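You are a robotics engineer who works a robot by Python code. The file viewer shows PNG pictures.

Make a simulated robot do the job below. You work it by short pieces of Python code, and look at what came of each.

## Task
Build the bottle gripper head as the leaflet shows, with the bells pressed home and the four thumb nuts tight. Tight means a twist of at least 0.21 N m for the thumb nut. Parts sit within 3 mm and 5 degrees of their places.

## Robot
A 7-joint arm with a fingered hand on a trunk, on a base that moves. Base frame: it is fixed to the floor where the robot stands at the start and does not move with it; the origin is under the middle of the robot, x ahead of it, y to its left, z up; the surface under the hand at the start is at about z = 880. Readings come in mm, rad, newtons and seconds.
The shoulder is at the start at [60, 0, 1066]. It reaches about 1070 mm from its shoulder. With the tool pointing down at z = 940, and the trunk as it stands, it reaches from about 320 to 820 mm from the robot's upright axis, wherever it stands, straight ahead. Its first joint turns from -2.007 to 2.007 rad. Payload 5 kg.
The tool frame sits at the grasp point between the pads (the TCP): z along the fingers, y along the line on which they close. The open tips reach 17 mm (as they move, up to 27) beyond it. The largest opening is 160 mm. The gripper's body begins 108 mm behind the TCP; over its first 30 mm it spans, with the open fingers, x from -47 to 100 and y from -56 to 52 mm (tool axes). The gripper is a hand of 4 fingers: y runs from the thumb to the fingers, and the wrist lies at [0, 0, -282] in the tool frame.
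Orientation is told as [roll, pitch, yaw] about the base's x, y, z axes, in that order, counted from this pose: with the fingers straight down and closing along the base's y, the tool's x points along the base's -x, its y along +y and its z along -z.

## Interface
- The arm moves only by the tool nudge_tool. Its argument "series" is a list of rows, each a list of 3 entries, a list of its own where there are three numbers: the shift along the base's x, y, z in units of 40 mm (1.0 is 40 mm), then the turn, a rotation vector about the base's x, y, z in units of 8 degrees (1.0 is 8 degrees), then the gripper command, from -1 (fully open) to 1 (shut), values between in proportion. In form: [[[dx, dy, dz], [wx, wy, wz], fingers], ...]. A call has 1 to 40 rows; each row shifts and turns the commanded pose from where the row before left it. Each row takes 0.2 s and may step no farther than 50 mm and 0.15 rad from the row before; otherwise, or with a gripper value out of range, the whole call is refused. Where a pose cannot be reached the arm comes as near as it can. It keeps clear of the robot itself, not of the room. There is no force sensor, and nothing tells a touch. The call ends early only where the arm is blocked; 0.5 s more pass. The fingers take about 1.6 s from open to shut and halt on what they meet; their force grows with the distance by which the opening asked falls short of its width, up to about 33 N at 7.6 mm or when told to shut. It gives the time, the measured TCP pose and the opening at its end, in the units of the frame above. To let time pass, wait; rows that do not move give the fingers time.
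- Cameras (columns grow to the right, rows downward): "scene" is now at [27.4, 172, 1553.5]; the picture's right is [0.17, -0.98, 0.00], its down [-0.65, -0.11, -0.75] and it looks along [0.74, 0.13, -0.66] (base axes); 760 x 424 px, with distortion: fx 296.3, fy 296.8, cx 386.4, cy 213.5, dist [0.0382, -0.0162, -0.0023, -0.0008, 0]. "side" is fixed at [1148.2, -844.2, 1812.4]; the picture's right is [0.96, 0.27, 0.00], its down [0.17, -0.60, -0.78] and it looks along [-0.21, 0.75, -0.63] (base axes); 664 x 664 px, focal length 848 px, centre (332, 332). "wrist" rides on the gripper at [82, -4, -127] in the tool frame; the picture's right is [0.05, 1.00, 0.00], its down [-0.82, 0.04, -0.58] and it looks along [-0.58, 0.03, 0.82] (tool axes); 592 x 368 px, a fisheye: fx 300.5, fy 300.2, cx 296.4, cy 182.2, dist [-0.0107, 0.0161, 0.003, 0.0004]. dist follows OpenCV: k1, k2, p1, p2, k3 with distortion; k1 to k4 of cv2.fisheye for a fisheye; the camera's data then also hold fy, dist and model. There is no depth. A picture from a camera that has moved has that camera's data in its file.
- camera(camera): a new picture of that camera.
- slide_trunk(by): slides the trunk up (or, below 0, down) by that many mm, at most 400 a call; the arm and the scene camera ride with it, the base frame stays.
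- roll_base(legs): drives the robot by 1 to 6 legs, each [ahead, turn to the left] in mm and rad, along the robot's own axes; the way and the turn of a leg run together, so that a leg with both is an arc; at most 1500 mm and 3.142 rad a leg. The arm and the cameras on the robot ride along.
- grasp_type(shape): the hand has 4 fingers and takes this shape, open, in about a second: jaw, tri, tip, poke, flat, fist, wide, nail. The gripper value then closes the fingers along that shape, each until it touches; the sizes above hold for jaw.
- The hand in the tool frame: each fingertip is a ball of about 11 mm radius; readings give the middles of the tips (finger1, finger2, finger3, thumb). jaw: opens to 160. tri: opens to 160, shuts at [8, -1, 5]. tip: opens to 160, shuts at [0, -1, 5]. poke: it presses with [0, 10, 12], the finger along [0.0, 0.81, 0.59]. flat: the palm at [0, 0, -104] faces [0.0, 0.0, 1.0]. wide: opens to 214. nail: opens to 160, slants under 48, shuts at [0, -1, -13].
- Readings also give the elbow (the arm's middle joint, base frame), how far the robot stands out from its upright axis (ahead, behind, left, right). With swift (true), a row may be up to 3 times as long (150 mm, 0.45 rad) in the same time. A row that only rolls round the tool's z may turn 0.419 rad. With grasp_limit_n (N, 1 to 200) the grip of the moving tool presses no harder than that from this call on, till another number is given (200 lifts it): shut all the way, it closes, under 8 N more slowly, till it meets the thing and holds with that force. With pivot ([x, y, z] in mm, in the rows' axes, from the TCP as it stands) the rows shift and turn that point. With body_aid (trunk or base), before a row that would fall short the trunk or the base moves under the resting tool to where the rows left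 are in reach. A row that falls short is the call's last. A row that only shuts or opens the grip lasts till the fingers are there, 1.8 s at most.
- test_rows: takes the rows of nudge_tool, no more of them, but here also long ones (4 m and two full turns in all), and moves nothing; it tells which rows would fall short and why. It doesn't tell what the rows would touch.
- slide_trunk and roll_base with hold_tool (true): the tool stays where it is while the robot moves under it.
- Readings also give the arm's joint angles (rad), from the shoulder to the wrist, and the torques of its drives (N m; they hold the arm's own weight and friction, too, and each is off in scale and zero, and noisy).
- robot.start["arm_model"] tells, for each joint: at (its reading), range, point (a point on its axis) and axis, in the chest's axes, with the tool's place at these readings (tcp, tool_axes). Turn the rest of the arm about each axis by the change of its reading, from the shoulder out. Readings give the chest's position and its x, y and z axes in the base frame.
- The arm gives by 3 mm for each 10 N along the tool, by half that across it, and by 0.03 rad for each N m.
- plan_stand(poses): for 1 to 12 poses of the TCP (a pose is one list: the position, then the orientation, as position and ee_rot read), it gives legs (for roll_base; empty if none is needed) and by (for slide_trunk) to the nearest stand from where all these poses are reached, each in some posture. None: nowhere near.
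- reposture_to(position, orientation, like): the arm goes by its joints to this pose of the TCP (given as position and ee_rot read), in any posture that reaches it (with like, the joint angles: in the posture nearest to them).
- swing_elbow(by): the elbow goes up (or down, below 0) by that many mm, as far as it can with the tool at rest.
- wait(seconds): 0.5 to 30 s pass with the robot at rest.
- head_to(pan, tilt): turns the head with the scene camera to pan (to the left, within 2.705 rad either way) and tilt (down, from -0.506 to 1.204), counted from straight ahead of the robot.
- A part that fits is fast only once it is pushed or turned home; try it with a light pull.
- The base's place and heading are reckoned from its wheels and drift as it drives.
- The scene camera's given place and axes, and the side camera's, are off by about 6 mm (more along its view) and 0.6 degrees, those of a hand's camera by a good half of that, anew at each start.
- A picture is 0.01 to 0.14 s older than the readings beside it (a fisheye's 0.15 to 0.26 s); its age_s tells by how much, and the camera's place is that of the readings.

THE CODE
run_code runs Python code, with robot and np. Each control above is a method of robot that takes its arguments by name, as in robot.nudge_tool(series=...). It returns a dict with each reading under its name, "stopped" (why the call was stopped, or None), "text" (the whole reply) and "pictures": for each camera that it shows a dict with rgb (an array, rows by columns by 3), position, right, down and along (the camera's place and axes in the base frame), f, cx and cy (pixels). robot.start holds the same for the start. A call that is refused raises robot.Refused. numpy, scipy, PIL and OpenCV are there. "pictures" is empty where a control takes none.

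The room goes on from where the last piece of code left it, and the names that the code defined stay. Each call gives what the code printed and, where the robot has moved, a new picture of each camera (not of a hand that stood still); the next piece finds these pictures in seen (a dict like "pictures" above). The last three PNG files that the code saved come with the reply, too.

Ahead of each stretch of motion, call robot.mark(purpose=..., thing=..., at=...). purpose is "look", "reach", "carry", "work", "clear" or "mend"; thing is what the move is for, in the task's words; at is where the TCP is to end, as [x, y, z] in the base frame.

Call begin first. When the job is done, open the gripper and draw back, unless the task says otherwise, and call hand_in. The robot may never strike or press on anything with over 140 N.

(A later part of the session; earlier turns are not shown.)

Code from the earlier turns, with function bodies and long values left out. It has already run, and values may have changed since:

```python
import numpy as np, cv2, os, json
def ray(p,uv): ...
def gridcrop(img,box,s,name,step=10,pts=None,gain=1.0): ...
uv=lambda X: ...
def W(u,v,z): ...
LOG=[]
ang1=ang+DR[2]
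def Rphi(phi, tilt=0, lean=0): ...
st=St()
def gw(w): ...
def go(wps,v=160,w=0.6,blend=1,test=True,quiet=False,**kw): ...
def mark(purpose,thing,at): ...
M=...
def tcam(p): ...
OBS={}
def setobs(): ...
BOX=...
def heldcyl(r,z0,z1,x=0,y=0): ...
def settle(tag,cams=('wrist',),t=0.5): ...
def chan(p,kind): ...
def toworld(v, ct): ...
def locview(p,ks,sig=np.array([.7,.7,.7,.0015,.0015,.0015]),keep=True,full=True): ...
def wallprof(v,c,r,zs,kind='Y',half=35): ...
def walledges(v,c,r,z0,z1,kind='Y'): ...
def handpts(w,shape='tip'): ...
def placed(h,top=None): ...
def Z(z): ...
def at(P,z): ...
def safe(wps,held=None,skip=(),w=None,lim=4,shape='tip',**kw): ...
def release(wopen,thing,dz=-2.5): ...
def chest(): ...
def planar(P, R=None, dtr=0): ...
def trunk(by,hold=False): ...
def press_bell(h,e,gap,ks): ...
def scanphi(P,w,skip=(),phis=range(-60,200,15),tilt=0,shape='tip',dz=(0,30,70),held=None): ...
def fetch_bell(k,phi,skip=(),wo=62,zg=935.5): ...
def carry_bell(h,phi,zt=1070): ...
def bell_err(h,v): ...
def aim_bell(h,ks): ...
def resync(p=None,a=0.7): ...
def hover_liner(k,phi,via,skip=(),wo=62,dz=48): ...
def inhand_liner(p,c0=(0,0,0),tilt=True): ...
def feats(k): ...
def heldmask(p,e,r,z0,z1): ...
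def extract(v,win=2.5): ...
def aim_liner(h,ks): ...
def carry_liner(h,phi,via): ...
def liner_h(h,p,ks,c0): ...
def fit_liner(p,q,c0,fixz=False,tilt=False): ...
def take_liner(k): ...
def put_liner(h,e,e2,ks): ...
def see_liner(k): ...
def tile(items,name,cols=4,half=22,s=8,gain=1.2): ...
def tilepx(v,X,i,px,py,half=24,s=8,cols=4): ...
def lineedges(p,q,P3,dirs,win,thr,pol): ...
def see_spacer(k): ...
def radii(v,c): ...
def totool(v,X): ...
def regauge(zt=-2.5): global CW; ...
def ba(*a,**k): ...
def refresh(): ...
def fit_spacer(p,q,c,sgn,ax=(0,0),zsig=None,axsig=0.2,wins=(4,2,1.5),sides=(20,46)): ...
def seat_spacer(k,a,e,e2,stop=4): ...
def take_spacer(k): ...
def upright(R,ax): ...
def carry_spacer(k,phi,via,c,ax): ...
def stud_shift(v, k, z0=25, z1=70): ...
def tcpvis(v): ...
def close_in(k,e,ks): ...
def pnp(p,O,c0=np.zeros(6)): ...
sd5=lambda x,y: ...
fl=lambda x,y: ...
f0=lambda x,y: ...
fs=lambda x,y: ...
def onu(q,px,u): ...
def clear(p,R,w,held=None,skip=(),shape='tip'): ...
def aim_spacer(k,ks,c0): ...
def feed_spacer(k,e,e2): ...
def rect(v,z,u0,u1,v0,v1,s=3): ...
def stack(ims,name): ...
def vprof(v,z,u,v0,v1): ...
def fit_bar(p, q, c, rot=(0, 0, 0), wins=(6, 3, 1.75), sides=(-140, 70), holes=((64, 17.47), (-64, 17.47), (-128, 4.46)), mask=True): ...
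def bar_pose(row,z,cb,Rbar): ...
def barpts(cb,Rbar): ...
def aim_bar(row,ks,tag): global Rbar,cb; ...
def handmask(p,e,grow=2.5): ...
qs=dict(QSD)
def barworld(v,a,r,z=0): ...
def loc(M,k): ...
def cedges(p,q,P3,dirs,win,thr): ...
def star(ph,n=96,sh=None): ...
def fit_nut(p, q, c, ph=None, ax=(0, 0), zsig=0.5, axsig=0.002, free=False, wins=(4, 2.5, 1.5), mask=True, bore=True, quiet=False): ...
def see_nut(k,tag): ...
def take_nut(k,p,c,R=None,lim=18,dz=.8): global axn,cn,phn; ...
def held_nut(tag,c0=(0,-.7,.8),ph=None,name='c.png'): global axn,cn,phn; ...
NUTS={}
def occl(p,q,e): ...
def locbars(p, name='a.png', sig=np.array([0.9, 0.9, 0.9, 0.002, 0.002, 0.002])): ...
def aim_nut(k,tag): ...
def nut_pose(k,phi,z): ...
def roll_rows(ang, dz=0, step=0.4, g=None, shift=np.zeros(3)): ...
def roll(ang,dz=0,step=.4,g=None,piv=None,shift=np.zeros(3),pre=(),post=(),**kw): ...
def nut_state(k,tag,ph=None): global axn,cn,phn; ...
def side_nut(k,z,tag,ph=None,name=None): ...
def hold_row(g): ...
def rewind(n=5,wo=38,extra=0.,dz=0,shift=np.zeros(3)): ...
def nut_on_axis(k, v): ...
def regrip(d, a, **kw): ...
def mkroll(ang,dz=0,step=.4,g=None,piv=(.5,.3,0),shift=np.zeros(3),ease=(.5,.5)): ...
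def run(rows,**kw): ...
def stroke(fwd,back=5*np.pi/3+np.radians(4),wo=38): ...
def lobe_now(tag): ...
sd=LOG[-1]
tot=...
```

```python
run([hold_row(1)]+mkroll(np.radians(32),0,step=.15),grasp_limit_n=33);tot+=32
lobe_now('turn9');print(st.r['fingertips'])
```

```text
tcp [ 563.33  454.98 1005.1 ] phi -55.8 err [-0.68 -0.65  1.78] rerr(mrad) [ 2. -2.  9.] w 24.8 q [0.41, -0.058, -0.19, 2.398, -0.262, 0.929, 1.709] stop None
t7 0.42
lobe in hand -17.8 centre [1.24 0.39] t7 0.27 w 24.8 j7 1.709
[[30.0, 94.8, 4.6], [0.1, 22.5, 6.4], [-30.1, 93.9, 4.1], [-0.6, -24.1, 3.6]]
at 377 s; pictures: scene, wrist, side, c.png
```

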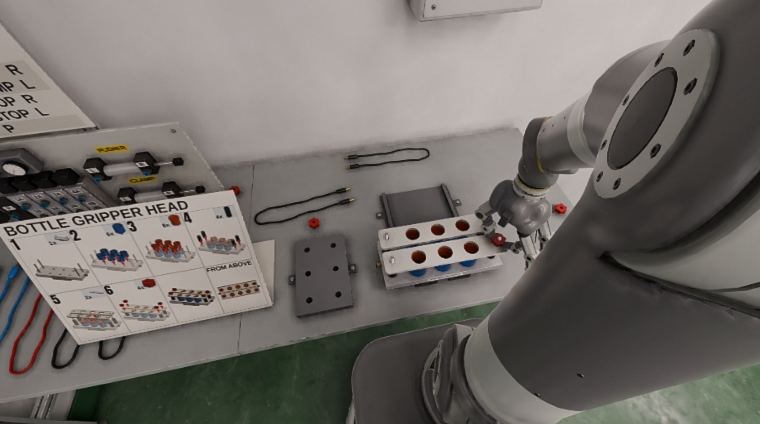

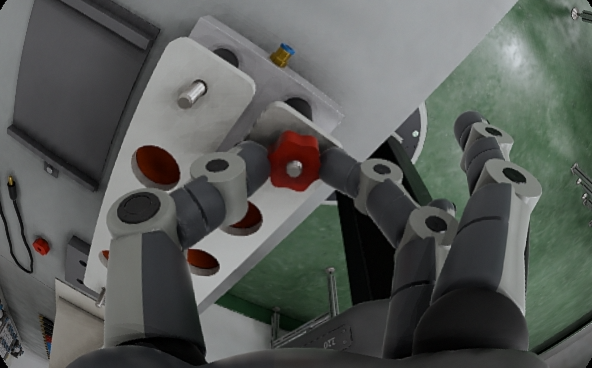

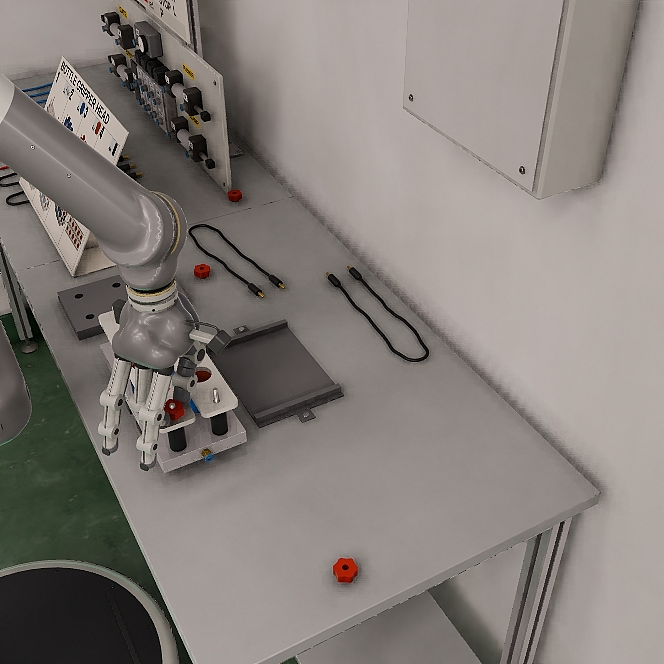

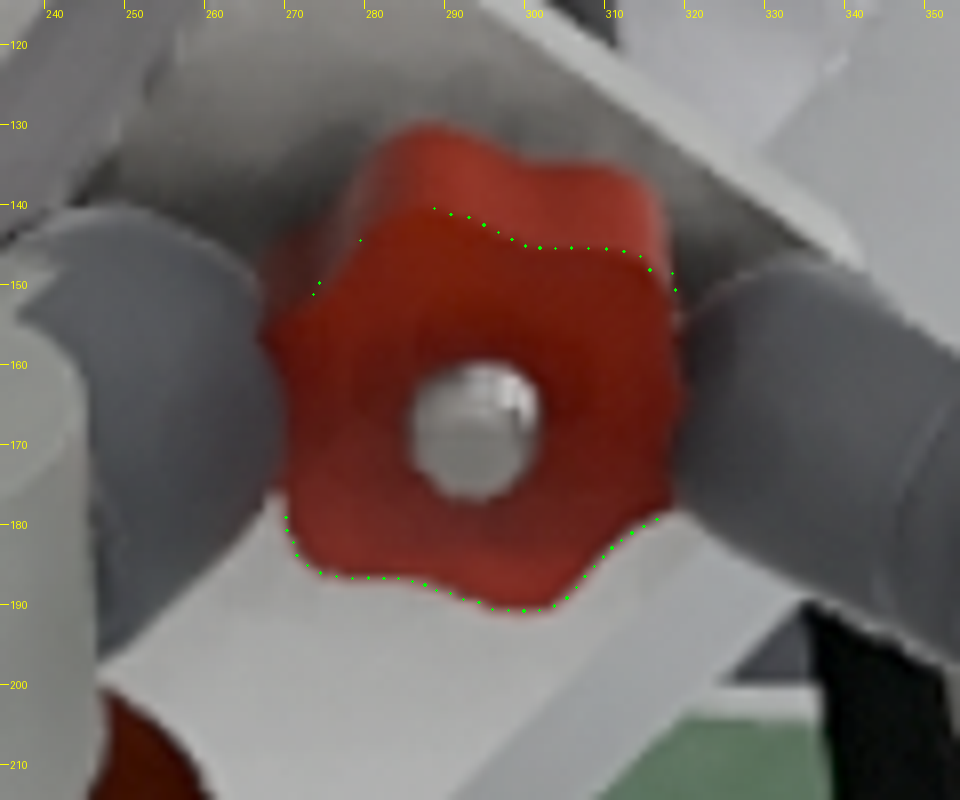

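```python
def onx_(p,px,x):
    q=tcam(p);d=ray(q,px);return q['position']+d*(x-q['position'][0])/d[0]
pc=[x for x in LOG if x['tag']=='turn6' and x['cam']=='wrist'][0];po=[x for x in LOG if x['tag']=='back1' and x['cam']=='wrist'][0]
gridcrop(pc['rgb'],(100,130,480,260),4,'a.png',10,None,1.7);gridcrop(po['rgb'],(100,130,480,260),4,'b.png',10,None,1.3)
for nm,p_,px in(('thumb closed',pc,(215.5,165.5)),('finger closed',pc,(383,170)),('thumb open',po,(204,165)),('finger open',po,(393,171))):
    print(nm,[onx_(p_,px,x).round(1) for x in(8,10,12,14)])
sd=[x for x in LOG if x['tag']=='sideT6'][0];gridcrop(sd['rgb'],(100,360,260,450),8,'c.png',10,None,1.2);print(sd['tips'])
```

```text
thumb closed [array([  8. , -37.2, -11.2]), array([ 10. , -36.3, -14.3]), array([ 12. , -35.4, -17.4]), array([ 14. , -34.4, -20.5])]
finger closed [array([ 8. , 44.3, -8.6]), array([ 10. ,  43.1, -11.8]), array([ 12. ,  41.9, -14.9]), array([ 14. ,  40.7, -18.1])]
thumb open [array([  8. , -43. , -11.1]), array([ 10. , -42. , -14.2]), array([ 12. , -40.9, -17.3]), array([ 14. , -39.8, -20.4])]
finger open [array([ 8. , 49.5, -9.1]), array([ 10. ,  48.1, -12.2]), array([ 12. ,  46.8, -15.3]), array([ 14. ,  45.5, -18.5])]
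[[ 29.3  95.4   6.1]
 [  0.2  22.5   6. ]
 [-30.3 102.4   2.3]
 [  0.6 -25.7   4. ]]
at 377 s; pictures: a.png, b.png, c.png
```

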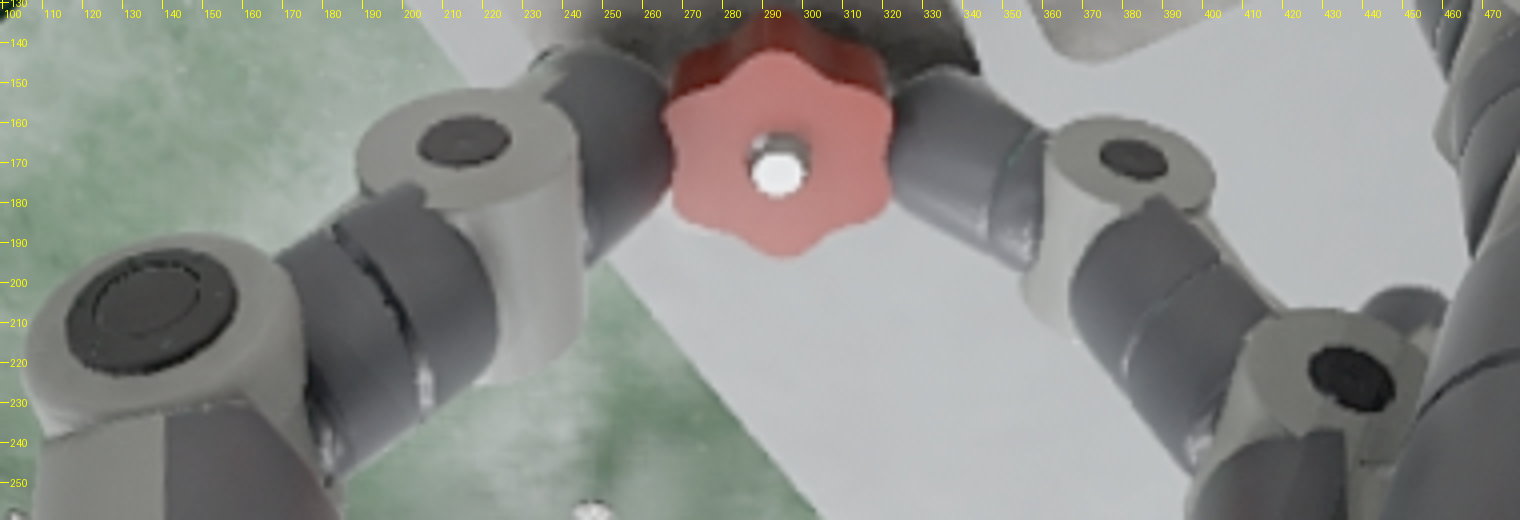

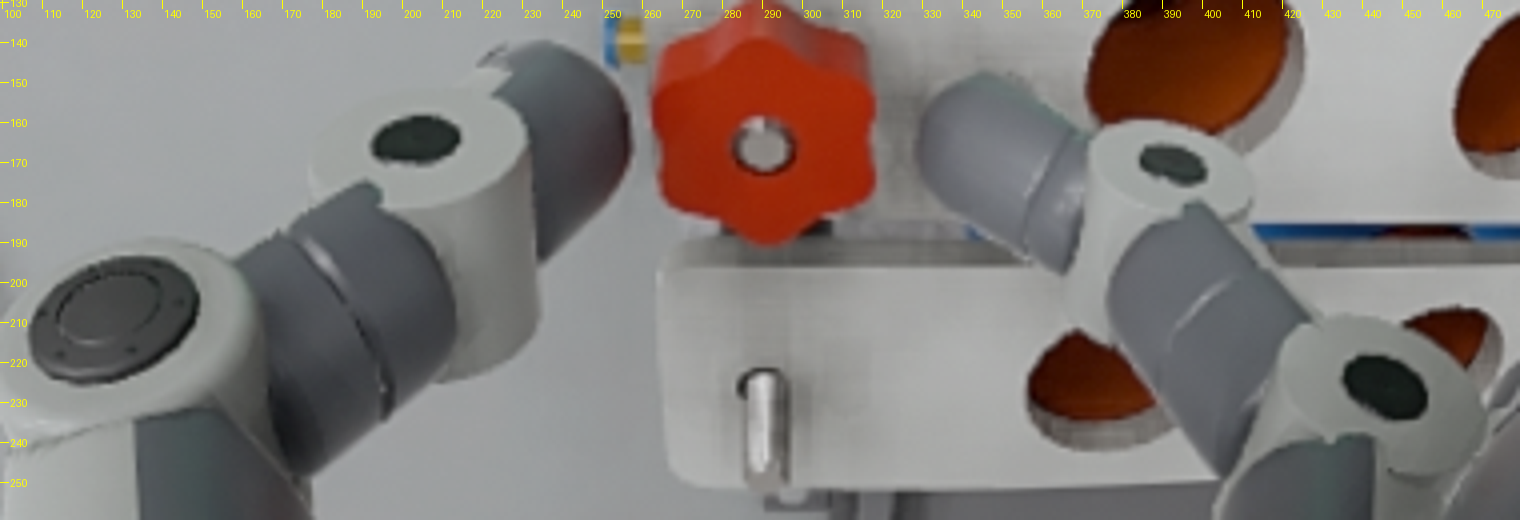

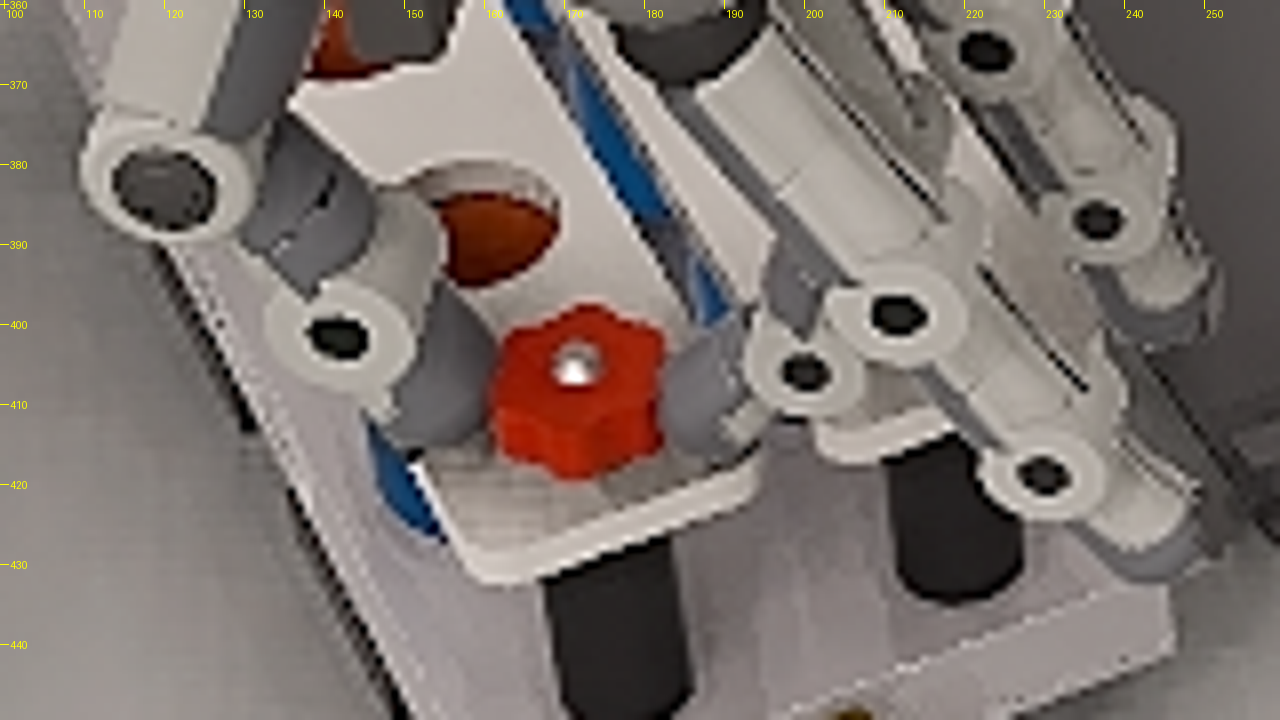

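```python
NUTS['sFR']=1004.2;OBS['nutFR']=(*uv(loc(M,'sFR'))[:2],16,986,1004.2)
mark('clear','thumb nut',st.cp+Z(35))
run([hold_row(gw(42))],grasp_limit_n=18);st.g=gw(42)
def to_nut(k,phi,via,R=None,h=29,w=.72,skip=()):
    Pn=loc(M,k);Rn=Rphi(phi) if R is None else R;Hn=Pn+Z(h)+Rn[:,1]*.7
    wps=via+[(Hn+Z(35),Rn,None),(Hn,None,None,90)]
    safe(wps,skip=skip,w=42)
    mark('reach','thumb nut',Pn+Z(1));go(wps,w=w)
to_nut('nb',87,[(st.cp+Z(12),None,None,50),(st.cp+Z(36)+W(12,2,0),Rphi(-45),None,110),(W(740,520,1025),Rphi(35),None)],skip=('nutFR','sFR','spsFR','barF'))
p,c,ph=see_nut('nb','preNb')
side_nut('sFR',1003.5,'sideDoneFR',name='b.png')
```

```text
tcp [ 563.85  454.07 1004.7 ] phi -56.1 err [-0.16 -1.56  1.38] rerr(mrad) [ 2. -3.  5.] w 41.5 q [0.412, -0.058, -0.194, 2.396, -0.26, 0.927, 1.709] stop None
t7 -0.09
clearance [('barB', 7.0), ('nb', 15.1), ('sBR', 22.5)]
tcp [842.04 569.24 926.4 ] phi 87.2 err [-0.8  -1.06 -0.64] rerr(mrad) [-4.  5.  4.] w 41.5 q [0.846, 0.674, -0.049, 1.566, -0.248, 1.065, -1.145] stop None
nut [842.8  570.9  896.82] tilt [0.03 0.01] lobe 56.9 shape [14.77  1.18] res 0.13 116 119
nut from tcp [  0.16   2.29 -29.42] cmd [ -0.03   0.6  -30.22]
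side: nut top over bar 16.78 off [0.04 0.16] lobe 52.0 83
at 384 s; pictures: scene, wrist, side, c.png, b.png
```

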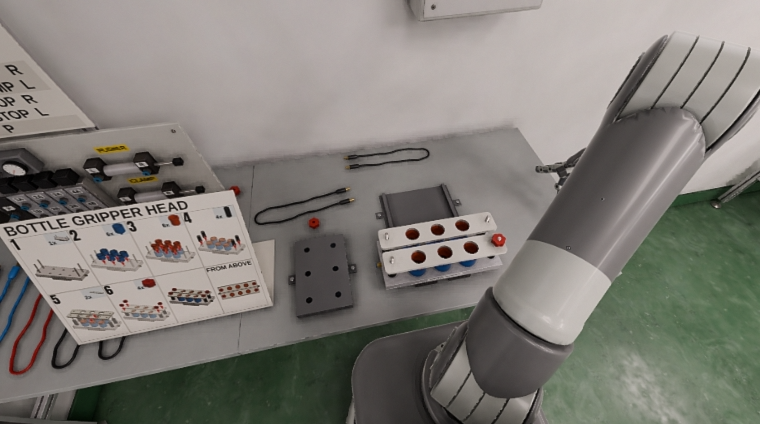

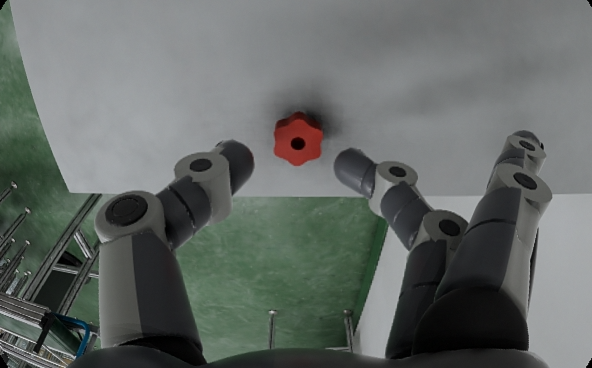

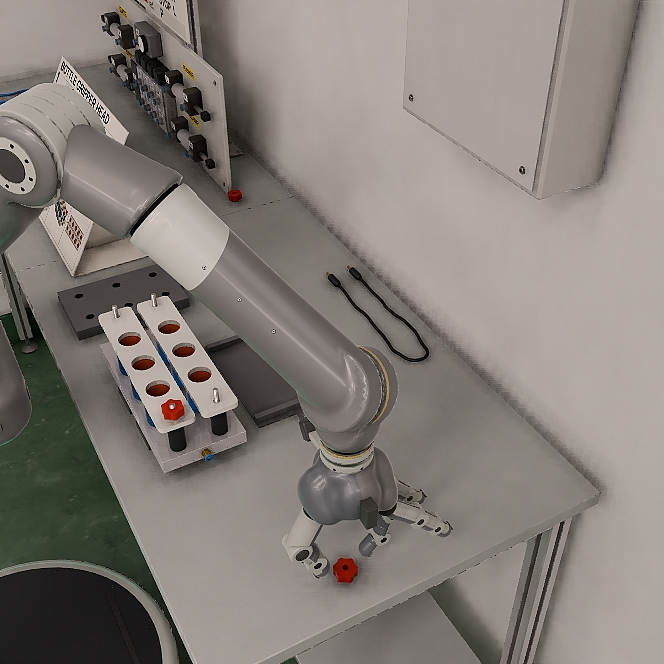

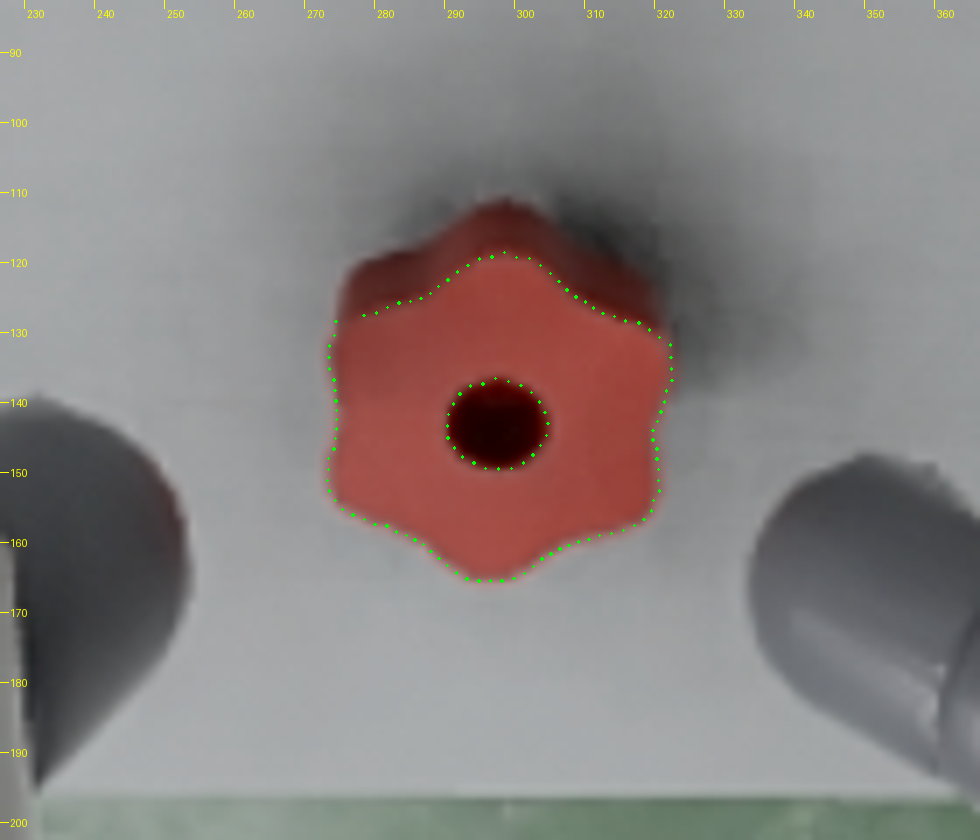

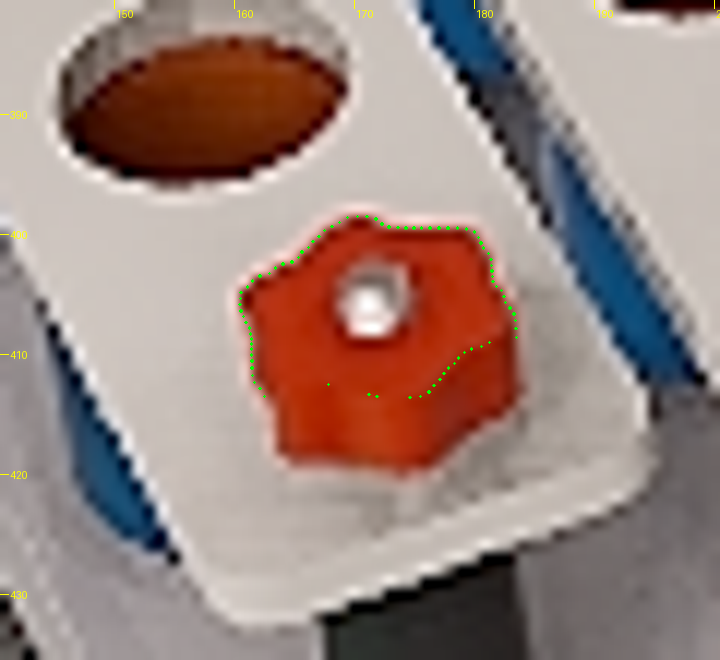

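```python
take_nut('nb',p,c,dz=1.2)
cn=np.array([.5,.5,.5]);axn=np.radians([.4,-1.2]);phn=np.radians(58.)
mark('carry','thumb nut',at(loc(M,'sBR'),1008.5))
Hs,Rs_=nut_pose('sBR',186,1031)
wps=[(st.cp+Z(6),None,None,20),(st.cp+Z(45),Rphi(92),None,90),(W(740,550,1030),Rphi(125),None),(W(610,527,1044),Rphi(172),None),(at(Hs,1039),Rs_,None),(Hs,None,None,40)]
safe(wps,held=heldcyl(16,0,18),w=27,lim=3,skip=('table',))
go(wps,w=.72)
v,e=aim_nut('sBR','hoverNBR')
```

```text
tcp [841.77 568.81 899.  ] phi 87.1 err [-1.13 -3.3   0.74] rerr(mrad) [-4.  1.  2.] w 25.8 q [0.846, 0.717, -0.045, 1.569, -0.229, 1.005, -1.127] stop None
tips [[30.2, 109.6, -1.8], [-0.4, 24.2, 5.7], [-30.8, 110.0, -3.1], [0.1, -23.3, 3.7]]
clearance [('sBR', 7.6), ('barB', 27.0), ('barF', 30.0)]
tcp [ 564.39  517.32 1031.9 ] phi -174.3 err [-0.63 -2.18  0.9 ] rerr(mrad) [ 2. -5. -6.] w 25.3 q [0.805, 0.03, 0.297, 2.218, -0.295, 1.044, -2.452] stop None
nut [ 2.03  1.21 -0.1 ] tilt [ 0.81 -0.64] lobe 58.6 shape [14.78  1.19] res 0.18 89 98
loc hoverNBR [-1.27  0.52 -0.89] [-3.64  0.84 -2.  ] res 0.21 [('h', 9), ('h', 24), ('h', 46), ('l', 48), ('l', 15), ('h', 53), ('h', 63), ('h', 68), ('l', 44), ('l', 56)]
stud - nut bottom [-0.14  3.25 -5.87] top [0.16 3.12] nut top over bar 46.26 tracking [ 0.59 -1.56  1.02] j7 -2.452 t7 0.02
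at 392 s; pictures: scene, wrist, side, c.png, a.png
```

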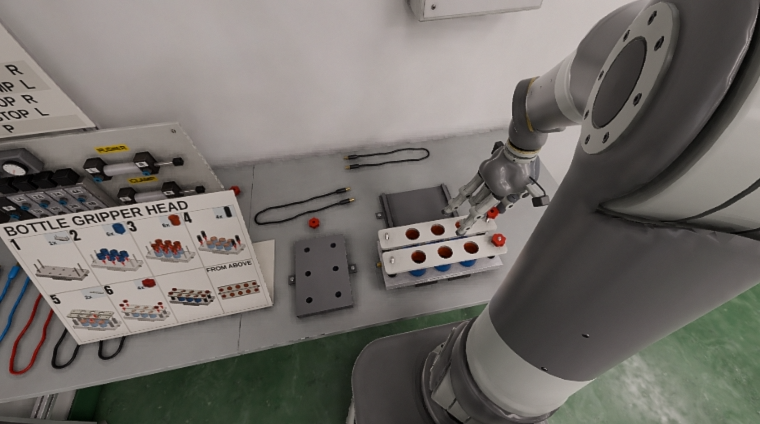

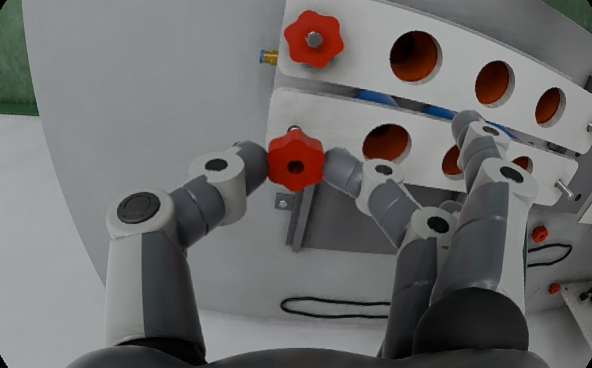

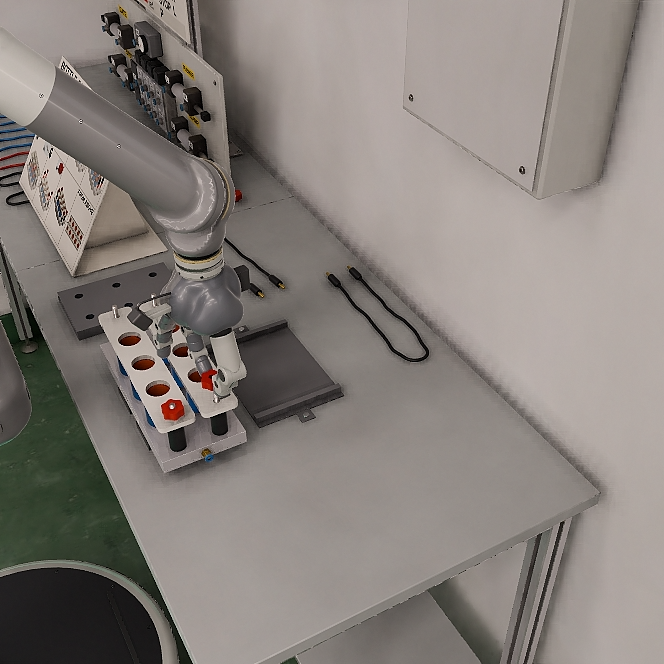

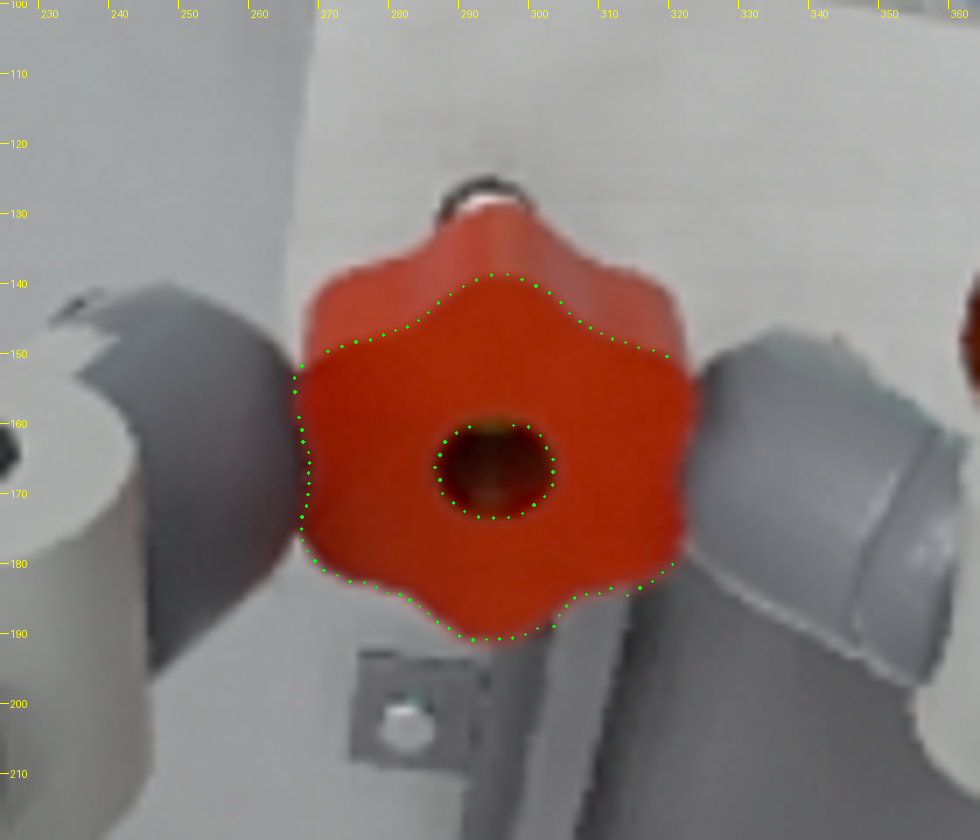

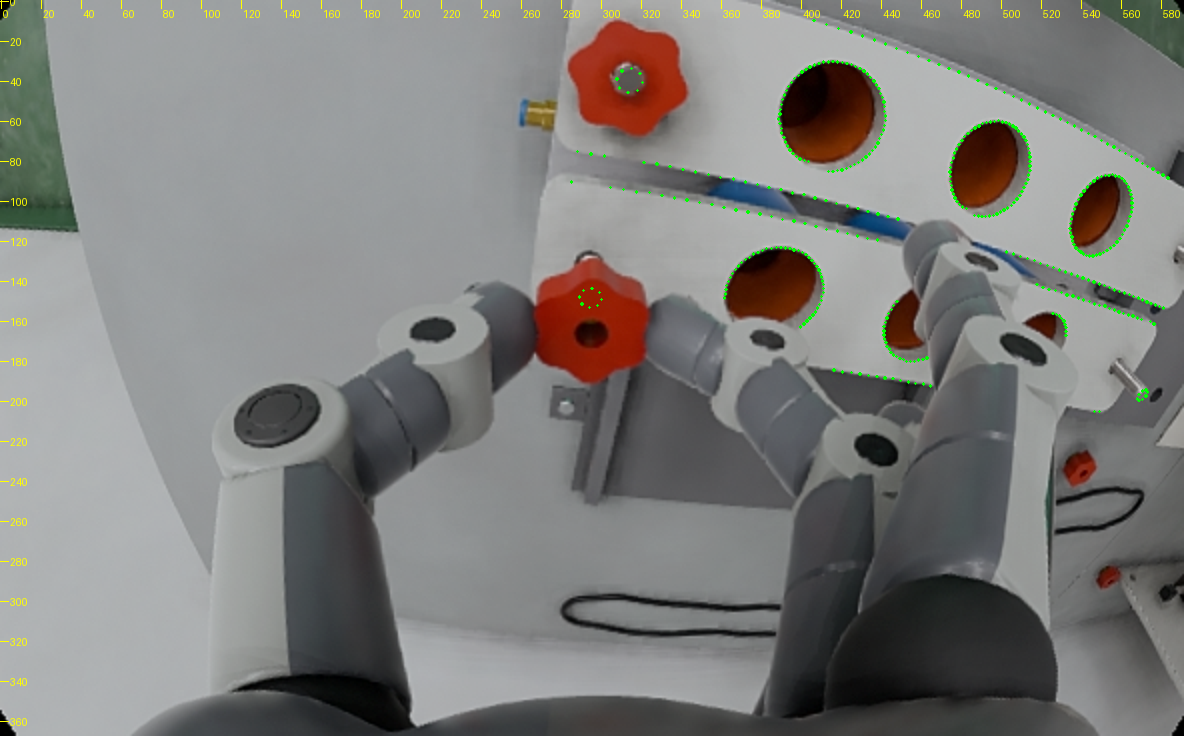

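```python
def close_nut(k,e,tag):
    go([(st.cp+[e[0]+.7*st.tr[0],e[1]+.7*st.tr[1],e[2]+3+.7*st.tr[2]],None,None,12)],quiet=True)
    return aim_nut(k,tag)
v,e=close_nut('sBR',e-W(0,.2,0),'hoverNBR2')
```

```text
nut [2.01 1.18 0.  ] tilt [ 0.97 -0.83] lobe 58.7 shape [14.78  1.19] res 0.21 91 98
loc hoverNBR2 [ 0.16  0.19 -0.25] [-3.94 -0.71 -1.58] res 0.22 [('h', 13), ('h', 22), ('h', 52), ('l', 48), ('l', 16), ('h', 53), ('h', 66), ('h', 68), ('l', 38), ('l', 58)]
stud - nut bottom [-0.74  0.44 -4.52] top [-0.38  0.28] nut top over bar 44.92 tracking [ 0.83 -0.71  1.93] j7 -2.447 t7 -0.04
at 393 s; pictures: scene, wrist, side, c.png, a.png
```

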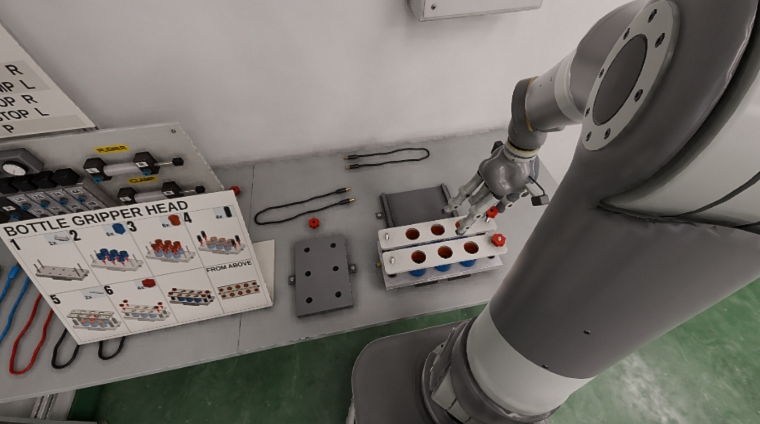

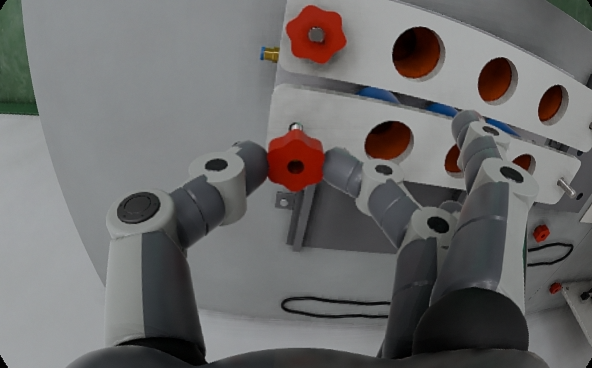

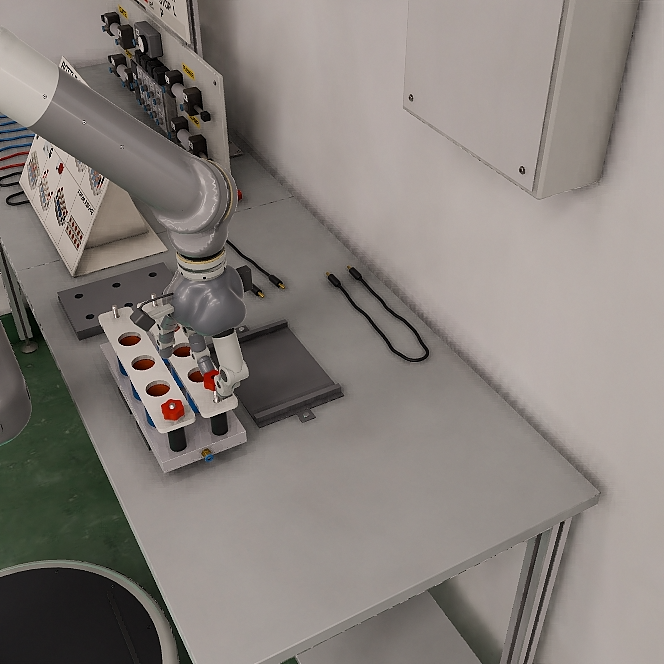

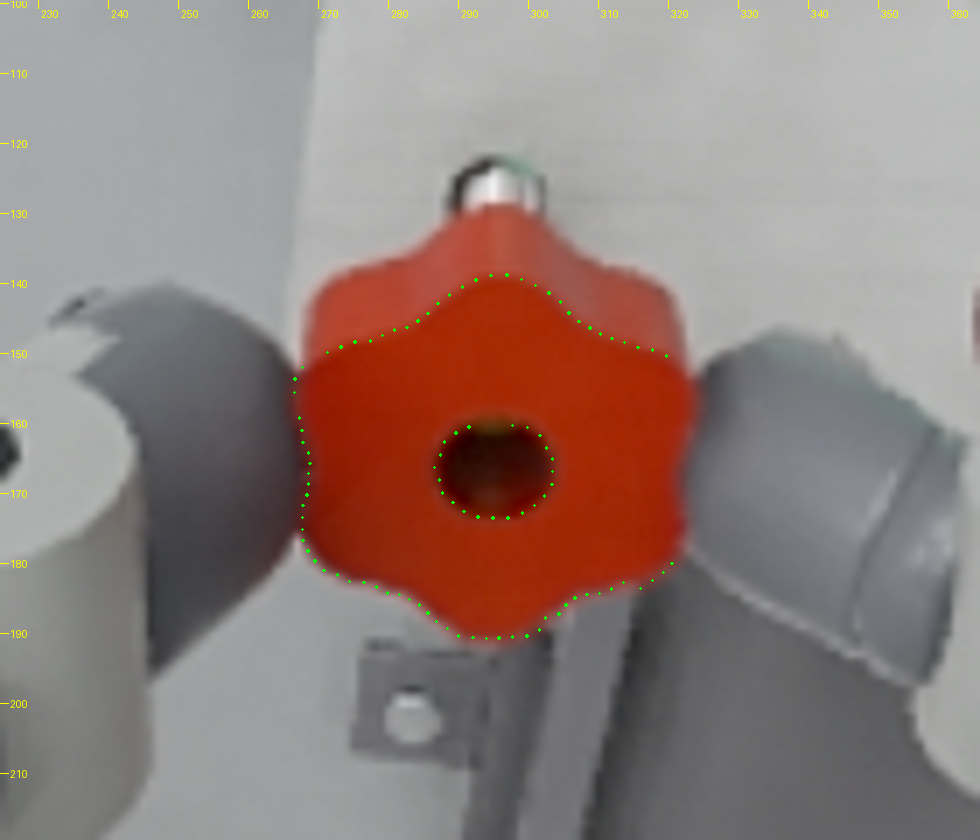

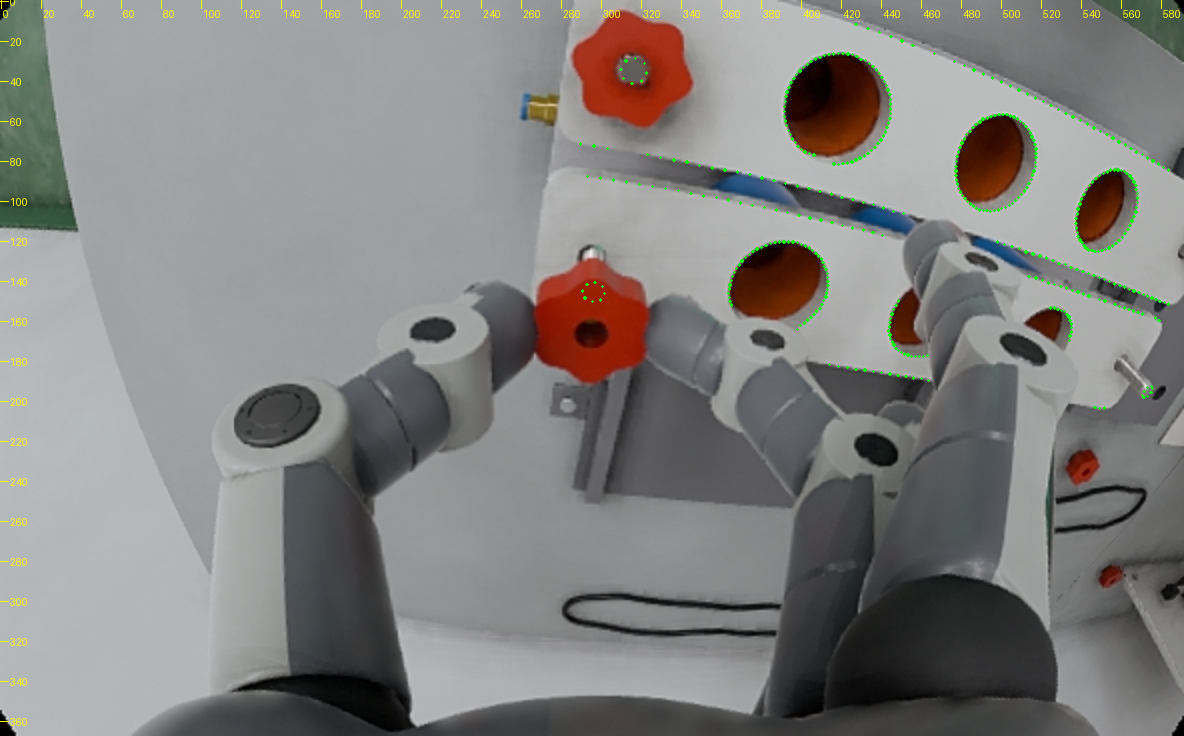

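```python
def feed_nut(k,e,zc=1008.8):
    c0=cn.copy();go([(st.cp+[e[0]+.7*st.tr[0],e[1]+.7*st.tr[1],e[2]+.5*st.tr[2]-5],None,None,11)])
    v,e=aim_nut(k,'feed'+k)
    if e[2]<3 or np.hypot(*axn)>np.radians(6) or abs(cn[2]-c0[2])>2.2: print('NOT IN');return False
    d=loc(M,k)-toworld(v,cn+[0,0,5]);d=np.clip(d+.5*st.tr,-.7,.7)
    go([(at(st.cp+d,zc+c0[2]-.5),None,None,14)]);v,e=aim_nut(k,'thread'+k);return True
feed_nut('sBR',e);print(st.r['joint torques'])
```

```text
tcp [ 565.59  520.19 1022.2 ] phi -174.1 err [ 0.46 -1.22  1.91] rerr(mrad) [ 2. -4. -2.] w 25.2 q [0.801, 0.052, 0.295, 2.222, -0.293, 1.012, -2.435] stop None
nut [2.15 1.26 0.1 ] tilt [-2.08 -0.99] lobe 58.4 shape [14.78  1.21] res 0.20 93 101
loc feedsBR [-0.77 -0.78 -0.55] [-4.   -0.93 -1.08] res 0.27 [('h', 15), ('h', 20), ('h', 47), ('l', 50), ('l', 12), ('h', 54), ('h', 65), ('h', 68), ('l', 36), ('l', 53)]
stud - nut bottom [-0.45  0.06  4.08] top [-0.14  0.87] nut top over bar 36.30 tracking [ 0.83 -1.1   1.97] j7 -2.433 t7 -0.09
tcp [ 563.72  521.27 1010.6 ] phi -174.1 err [-1.66 -0.43  2.3 ] rerr(mrad) [ 2. -4. -2.] w 25.2 q [0.796, 0.073, 0.295, 2.238, -0.29, 0.969, -2.412] stop None
nut [ 1.88  1.16 -0.12] tilt [ 0.56 -1.66] lobe 58.8 shape [14.77  1.21] res 0.19 83 97
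loc threadsBR [ 1.   -0.93 -0.09] [-4.49  0.04 -2.31] res 0.26 [('h', 18), ('h', 17), ('h', 45), ('l', 45), ('l', 10), ('h', 55), ('h', 69), ('h', 70), ('l', 27), ('l', 50)]
stud - nut bottom [-0.54  0.58 16.02] top [0.07 0.57] nut top over bar 24.37 tracking [ 0.29 -1.36  1.8 ] j7 -2.412 t7 0.01
[-0.37, -8.93, -1.76, -6.85, -0.07, 0.23, 0.01]
at 397 s; pictures: scene, wrist, side, c.png, a.png
```

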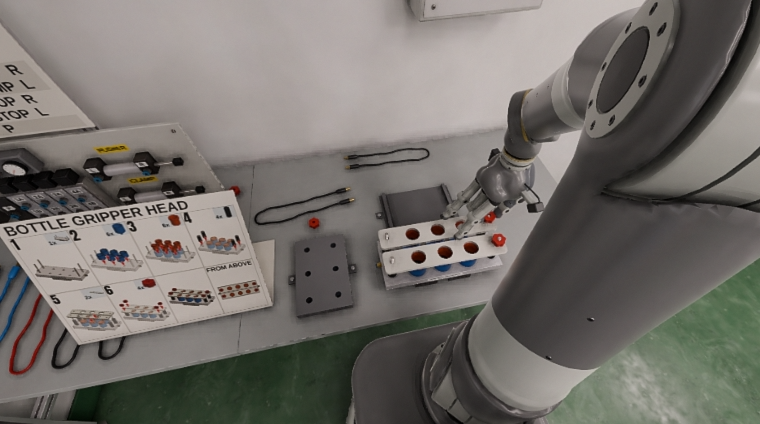

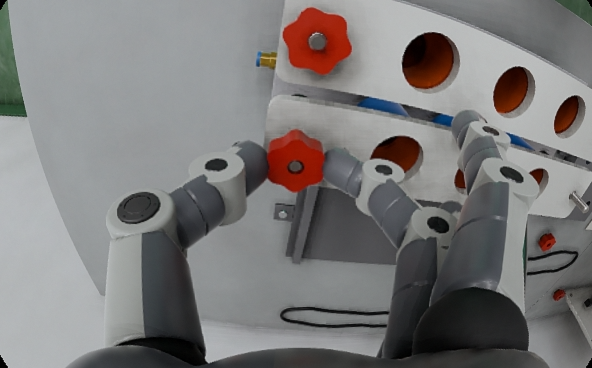

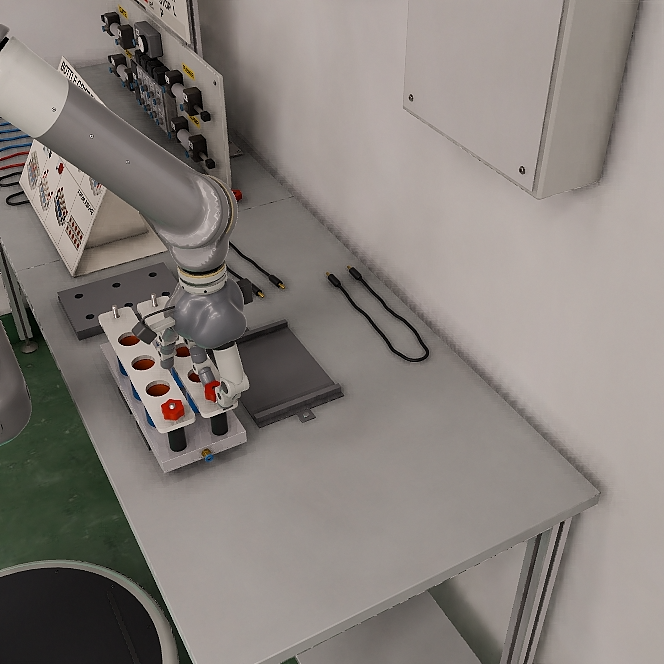

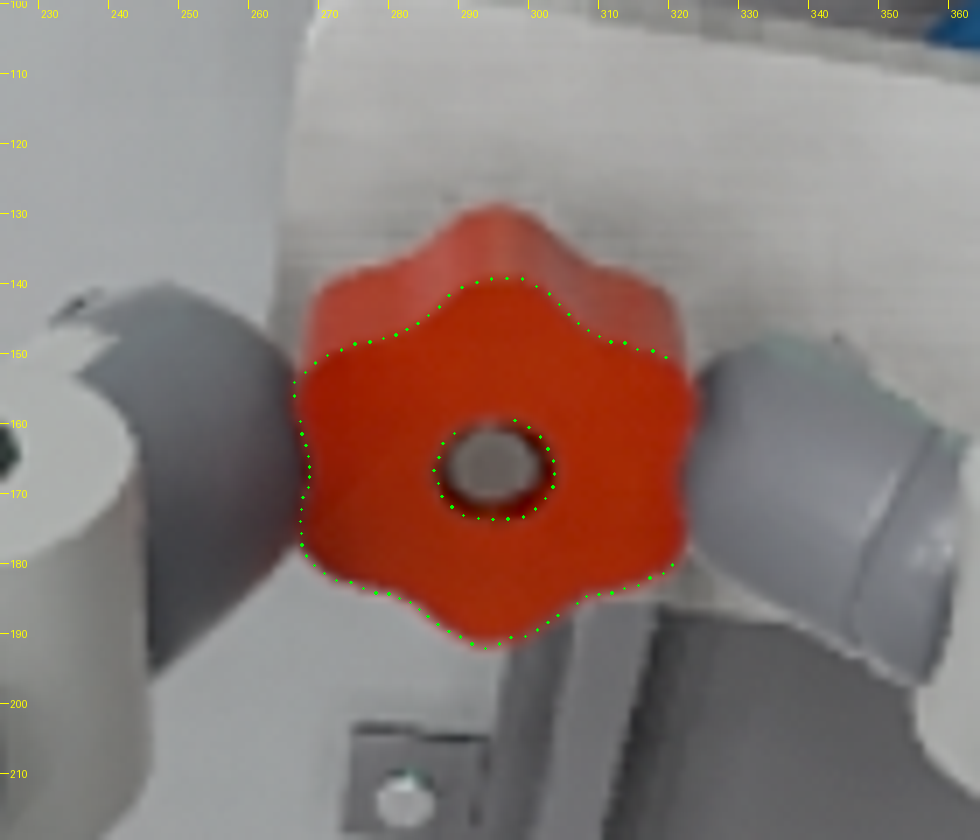

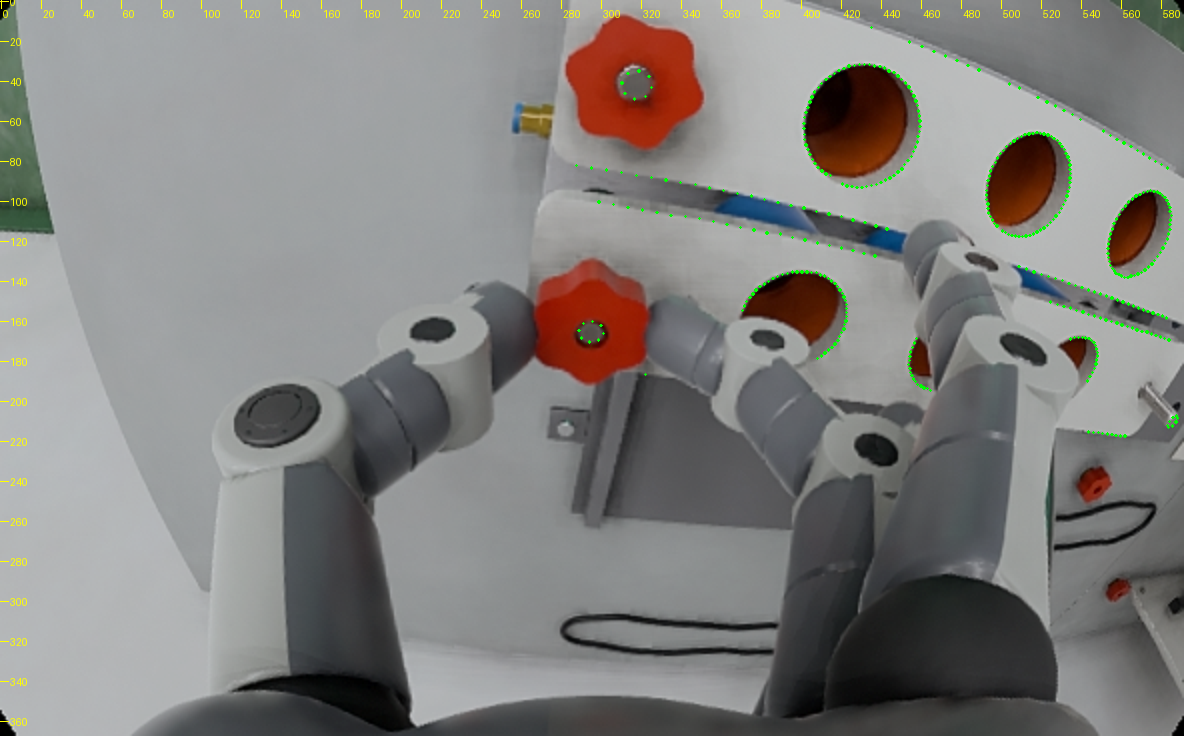

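```python
PITCH=1.25
mark('work','thumb nut',at(loc(M,'sBR'),1004))
run([[(Z(-1)/40).tolist(),[0,0,0],1.]]+mkroll(np.radians(300),-1.05,piv=(1.3,1.1,0)));st.cp=st.cp+Z(-1);tot=300
def check_nut(k,tag,z=1006):
    global cn
    p=settle(tag);cn,ax,ph,E=fit_nut(p,tcam(p),np.array([.5,.5,.5]),None,zsig=.1,axsig=.02,bore=False,quiet=True);a=(np.degrees(ph)+30)%60-30
    gridcrop(p['rgb'],(235,115,355,215),8,'c.png',10,E,1.4);p['held']=(17.5,-5,13);v=locbars(p,None);c,h=nut_on_axis(k,v);st.tr=tcpvis(v)-st.cp
    print('turns %.2f lobe %.1f'%(tot/360,a),'nut in tool',c,'over bar %.2f'%h,'tracking',uv(st.tr),'t7',st.r['joint torques'][6],'j7',st.r['joint angles'][6]);side_nut(k,z,'side'+tag,name='b.png');return c,a,h
c,a,h=check_nut('sBR','BR1',1007)
```

```text
tcp [ 562.88  520.82 1006.6 ] phi -114.3 err [-0.8  -1.   -0.65] rerr(mrad) [-3.  3. -6.] w 24.8 q [0.464, 0.077, -0.045, 2.239, -0.25, 0.967, 2.794] stop None
t7 -0.02
loc BR1 [ 0.27  0.06 -0.84] [ 1.54  0.11 -1.96] res 0.24 [('h', 28), ('h', 50), ('h', 64), ('l', 17), ('l', 60), ('h', 22), ('l', 12)]
turns 0.83 lobe -1.7 nut in tool [ 2.56  0.92 -0.32] over bar 21.26 tracking [-0.81 -0.88  0.54] t7 -0.07 j7 2.793
side: nut top over bar 20.04 off [0.06 0.19] lobe 39.4 71
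at 401 s; pictures: scene, wrist, side, c.png, b.png
```

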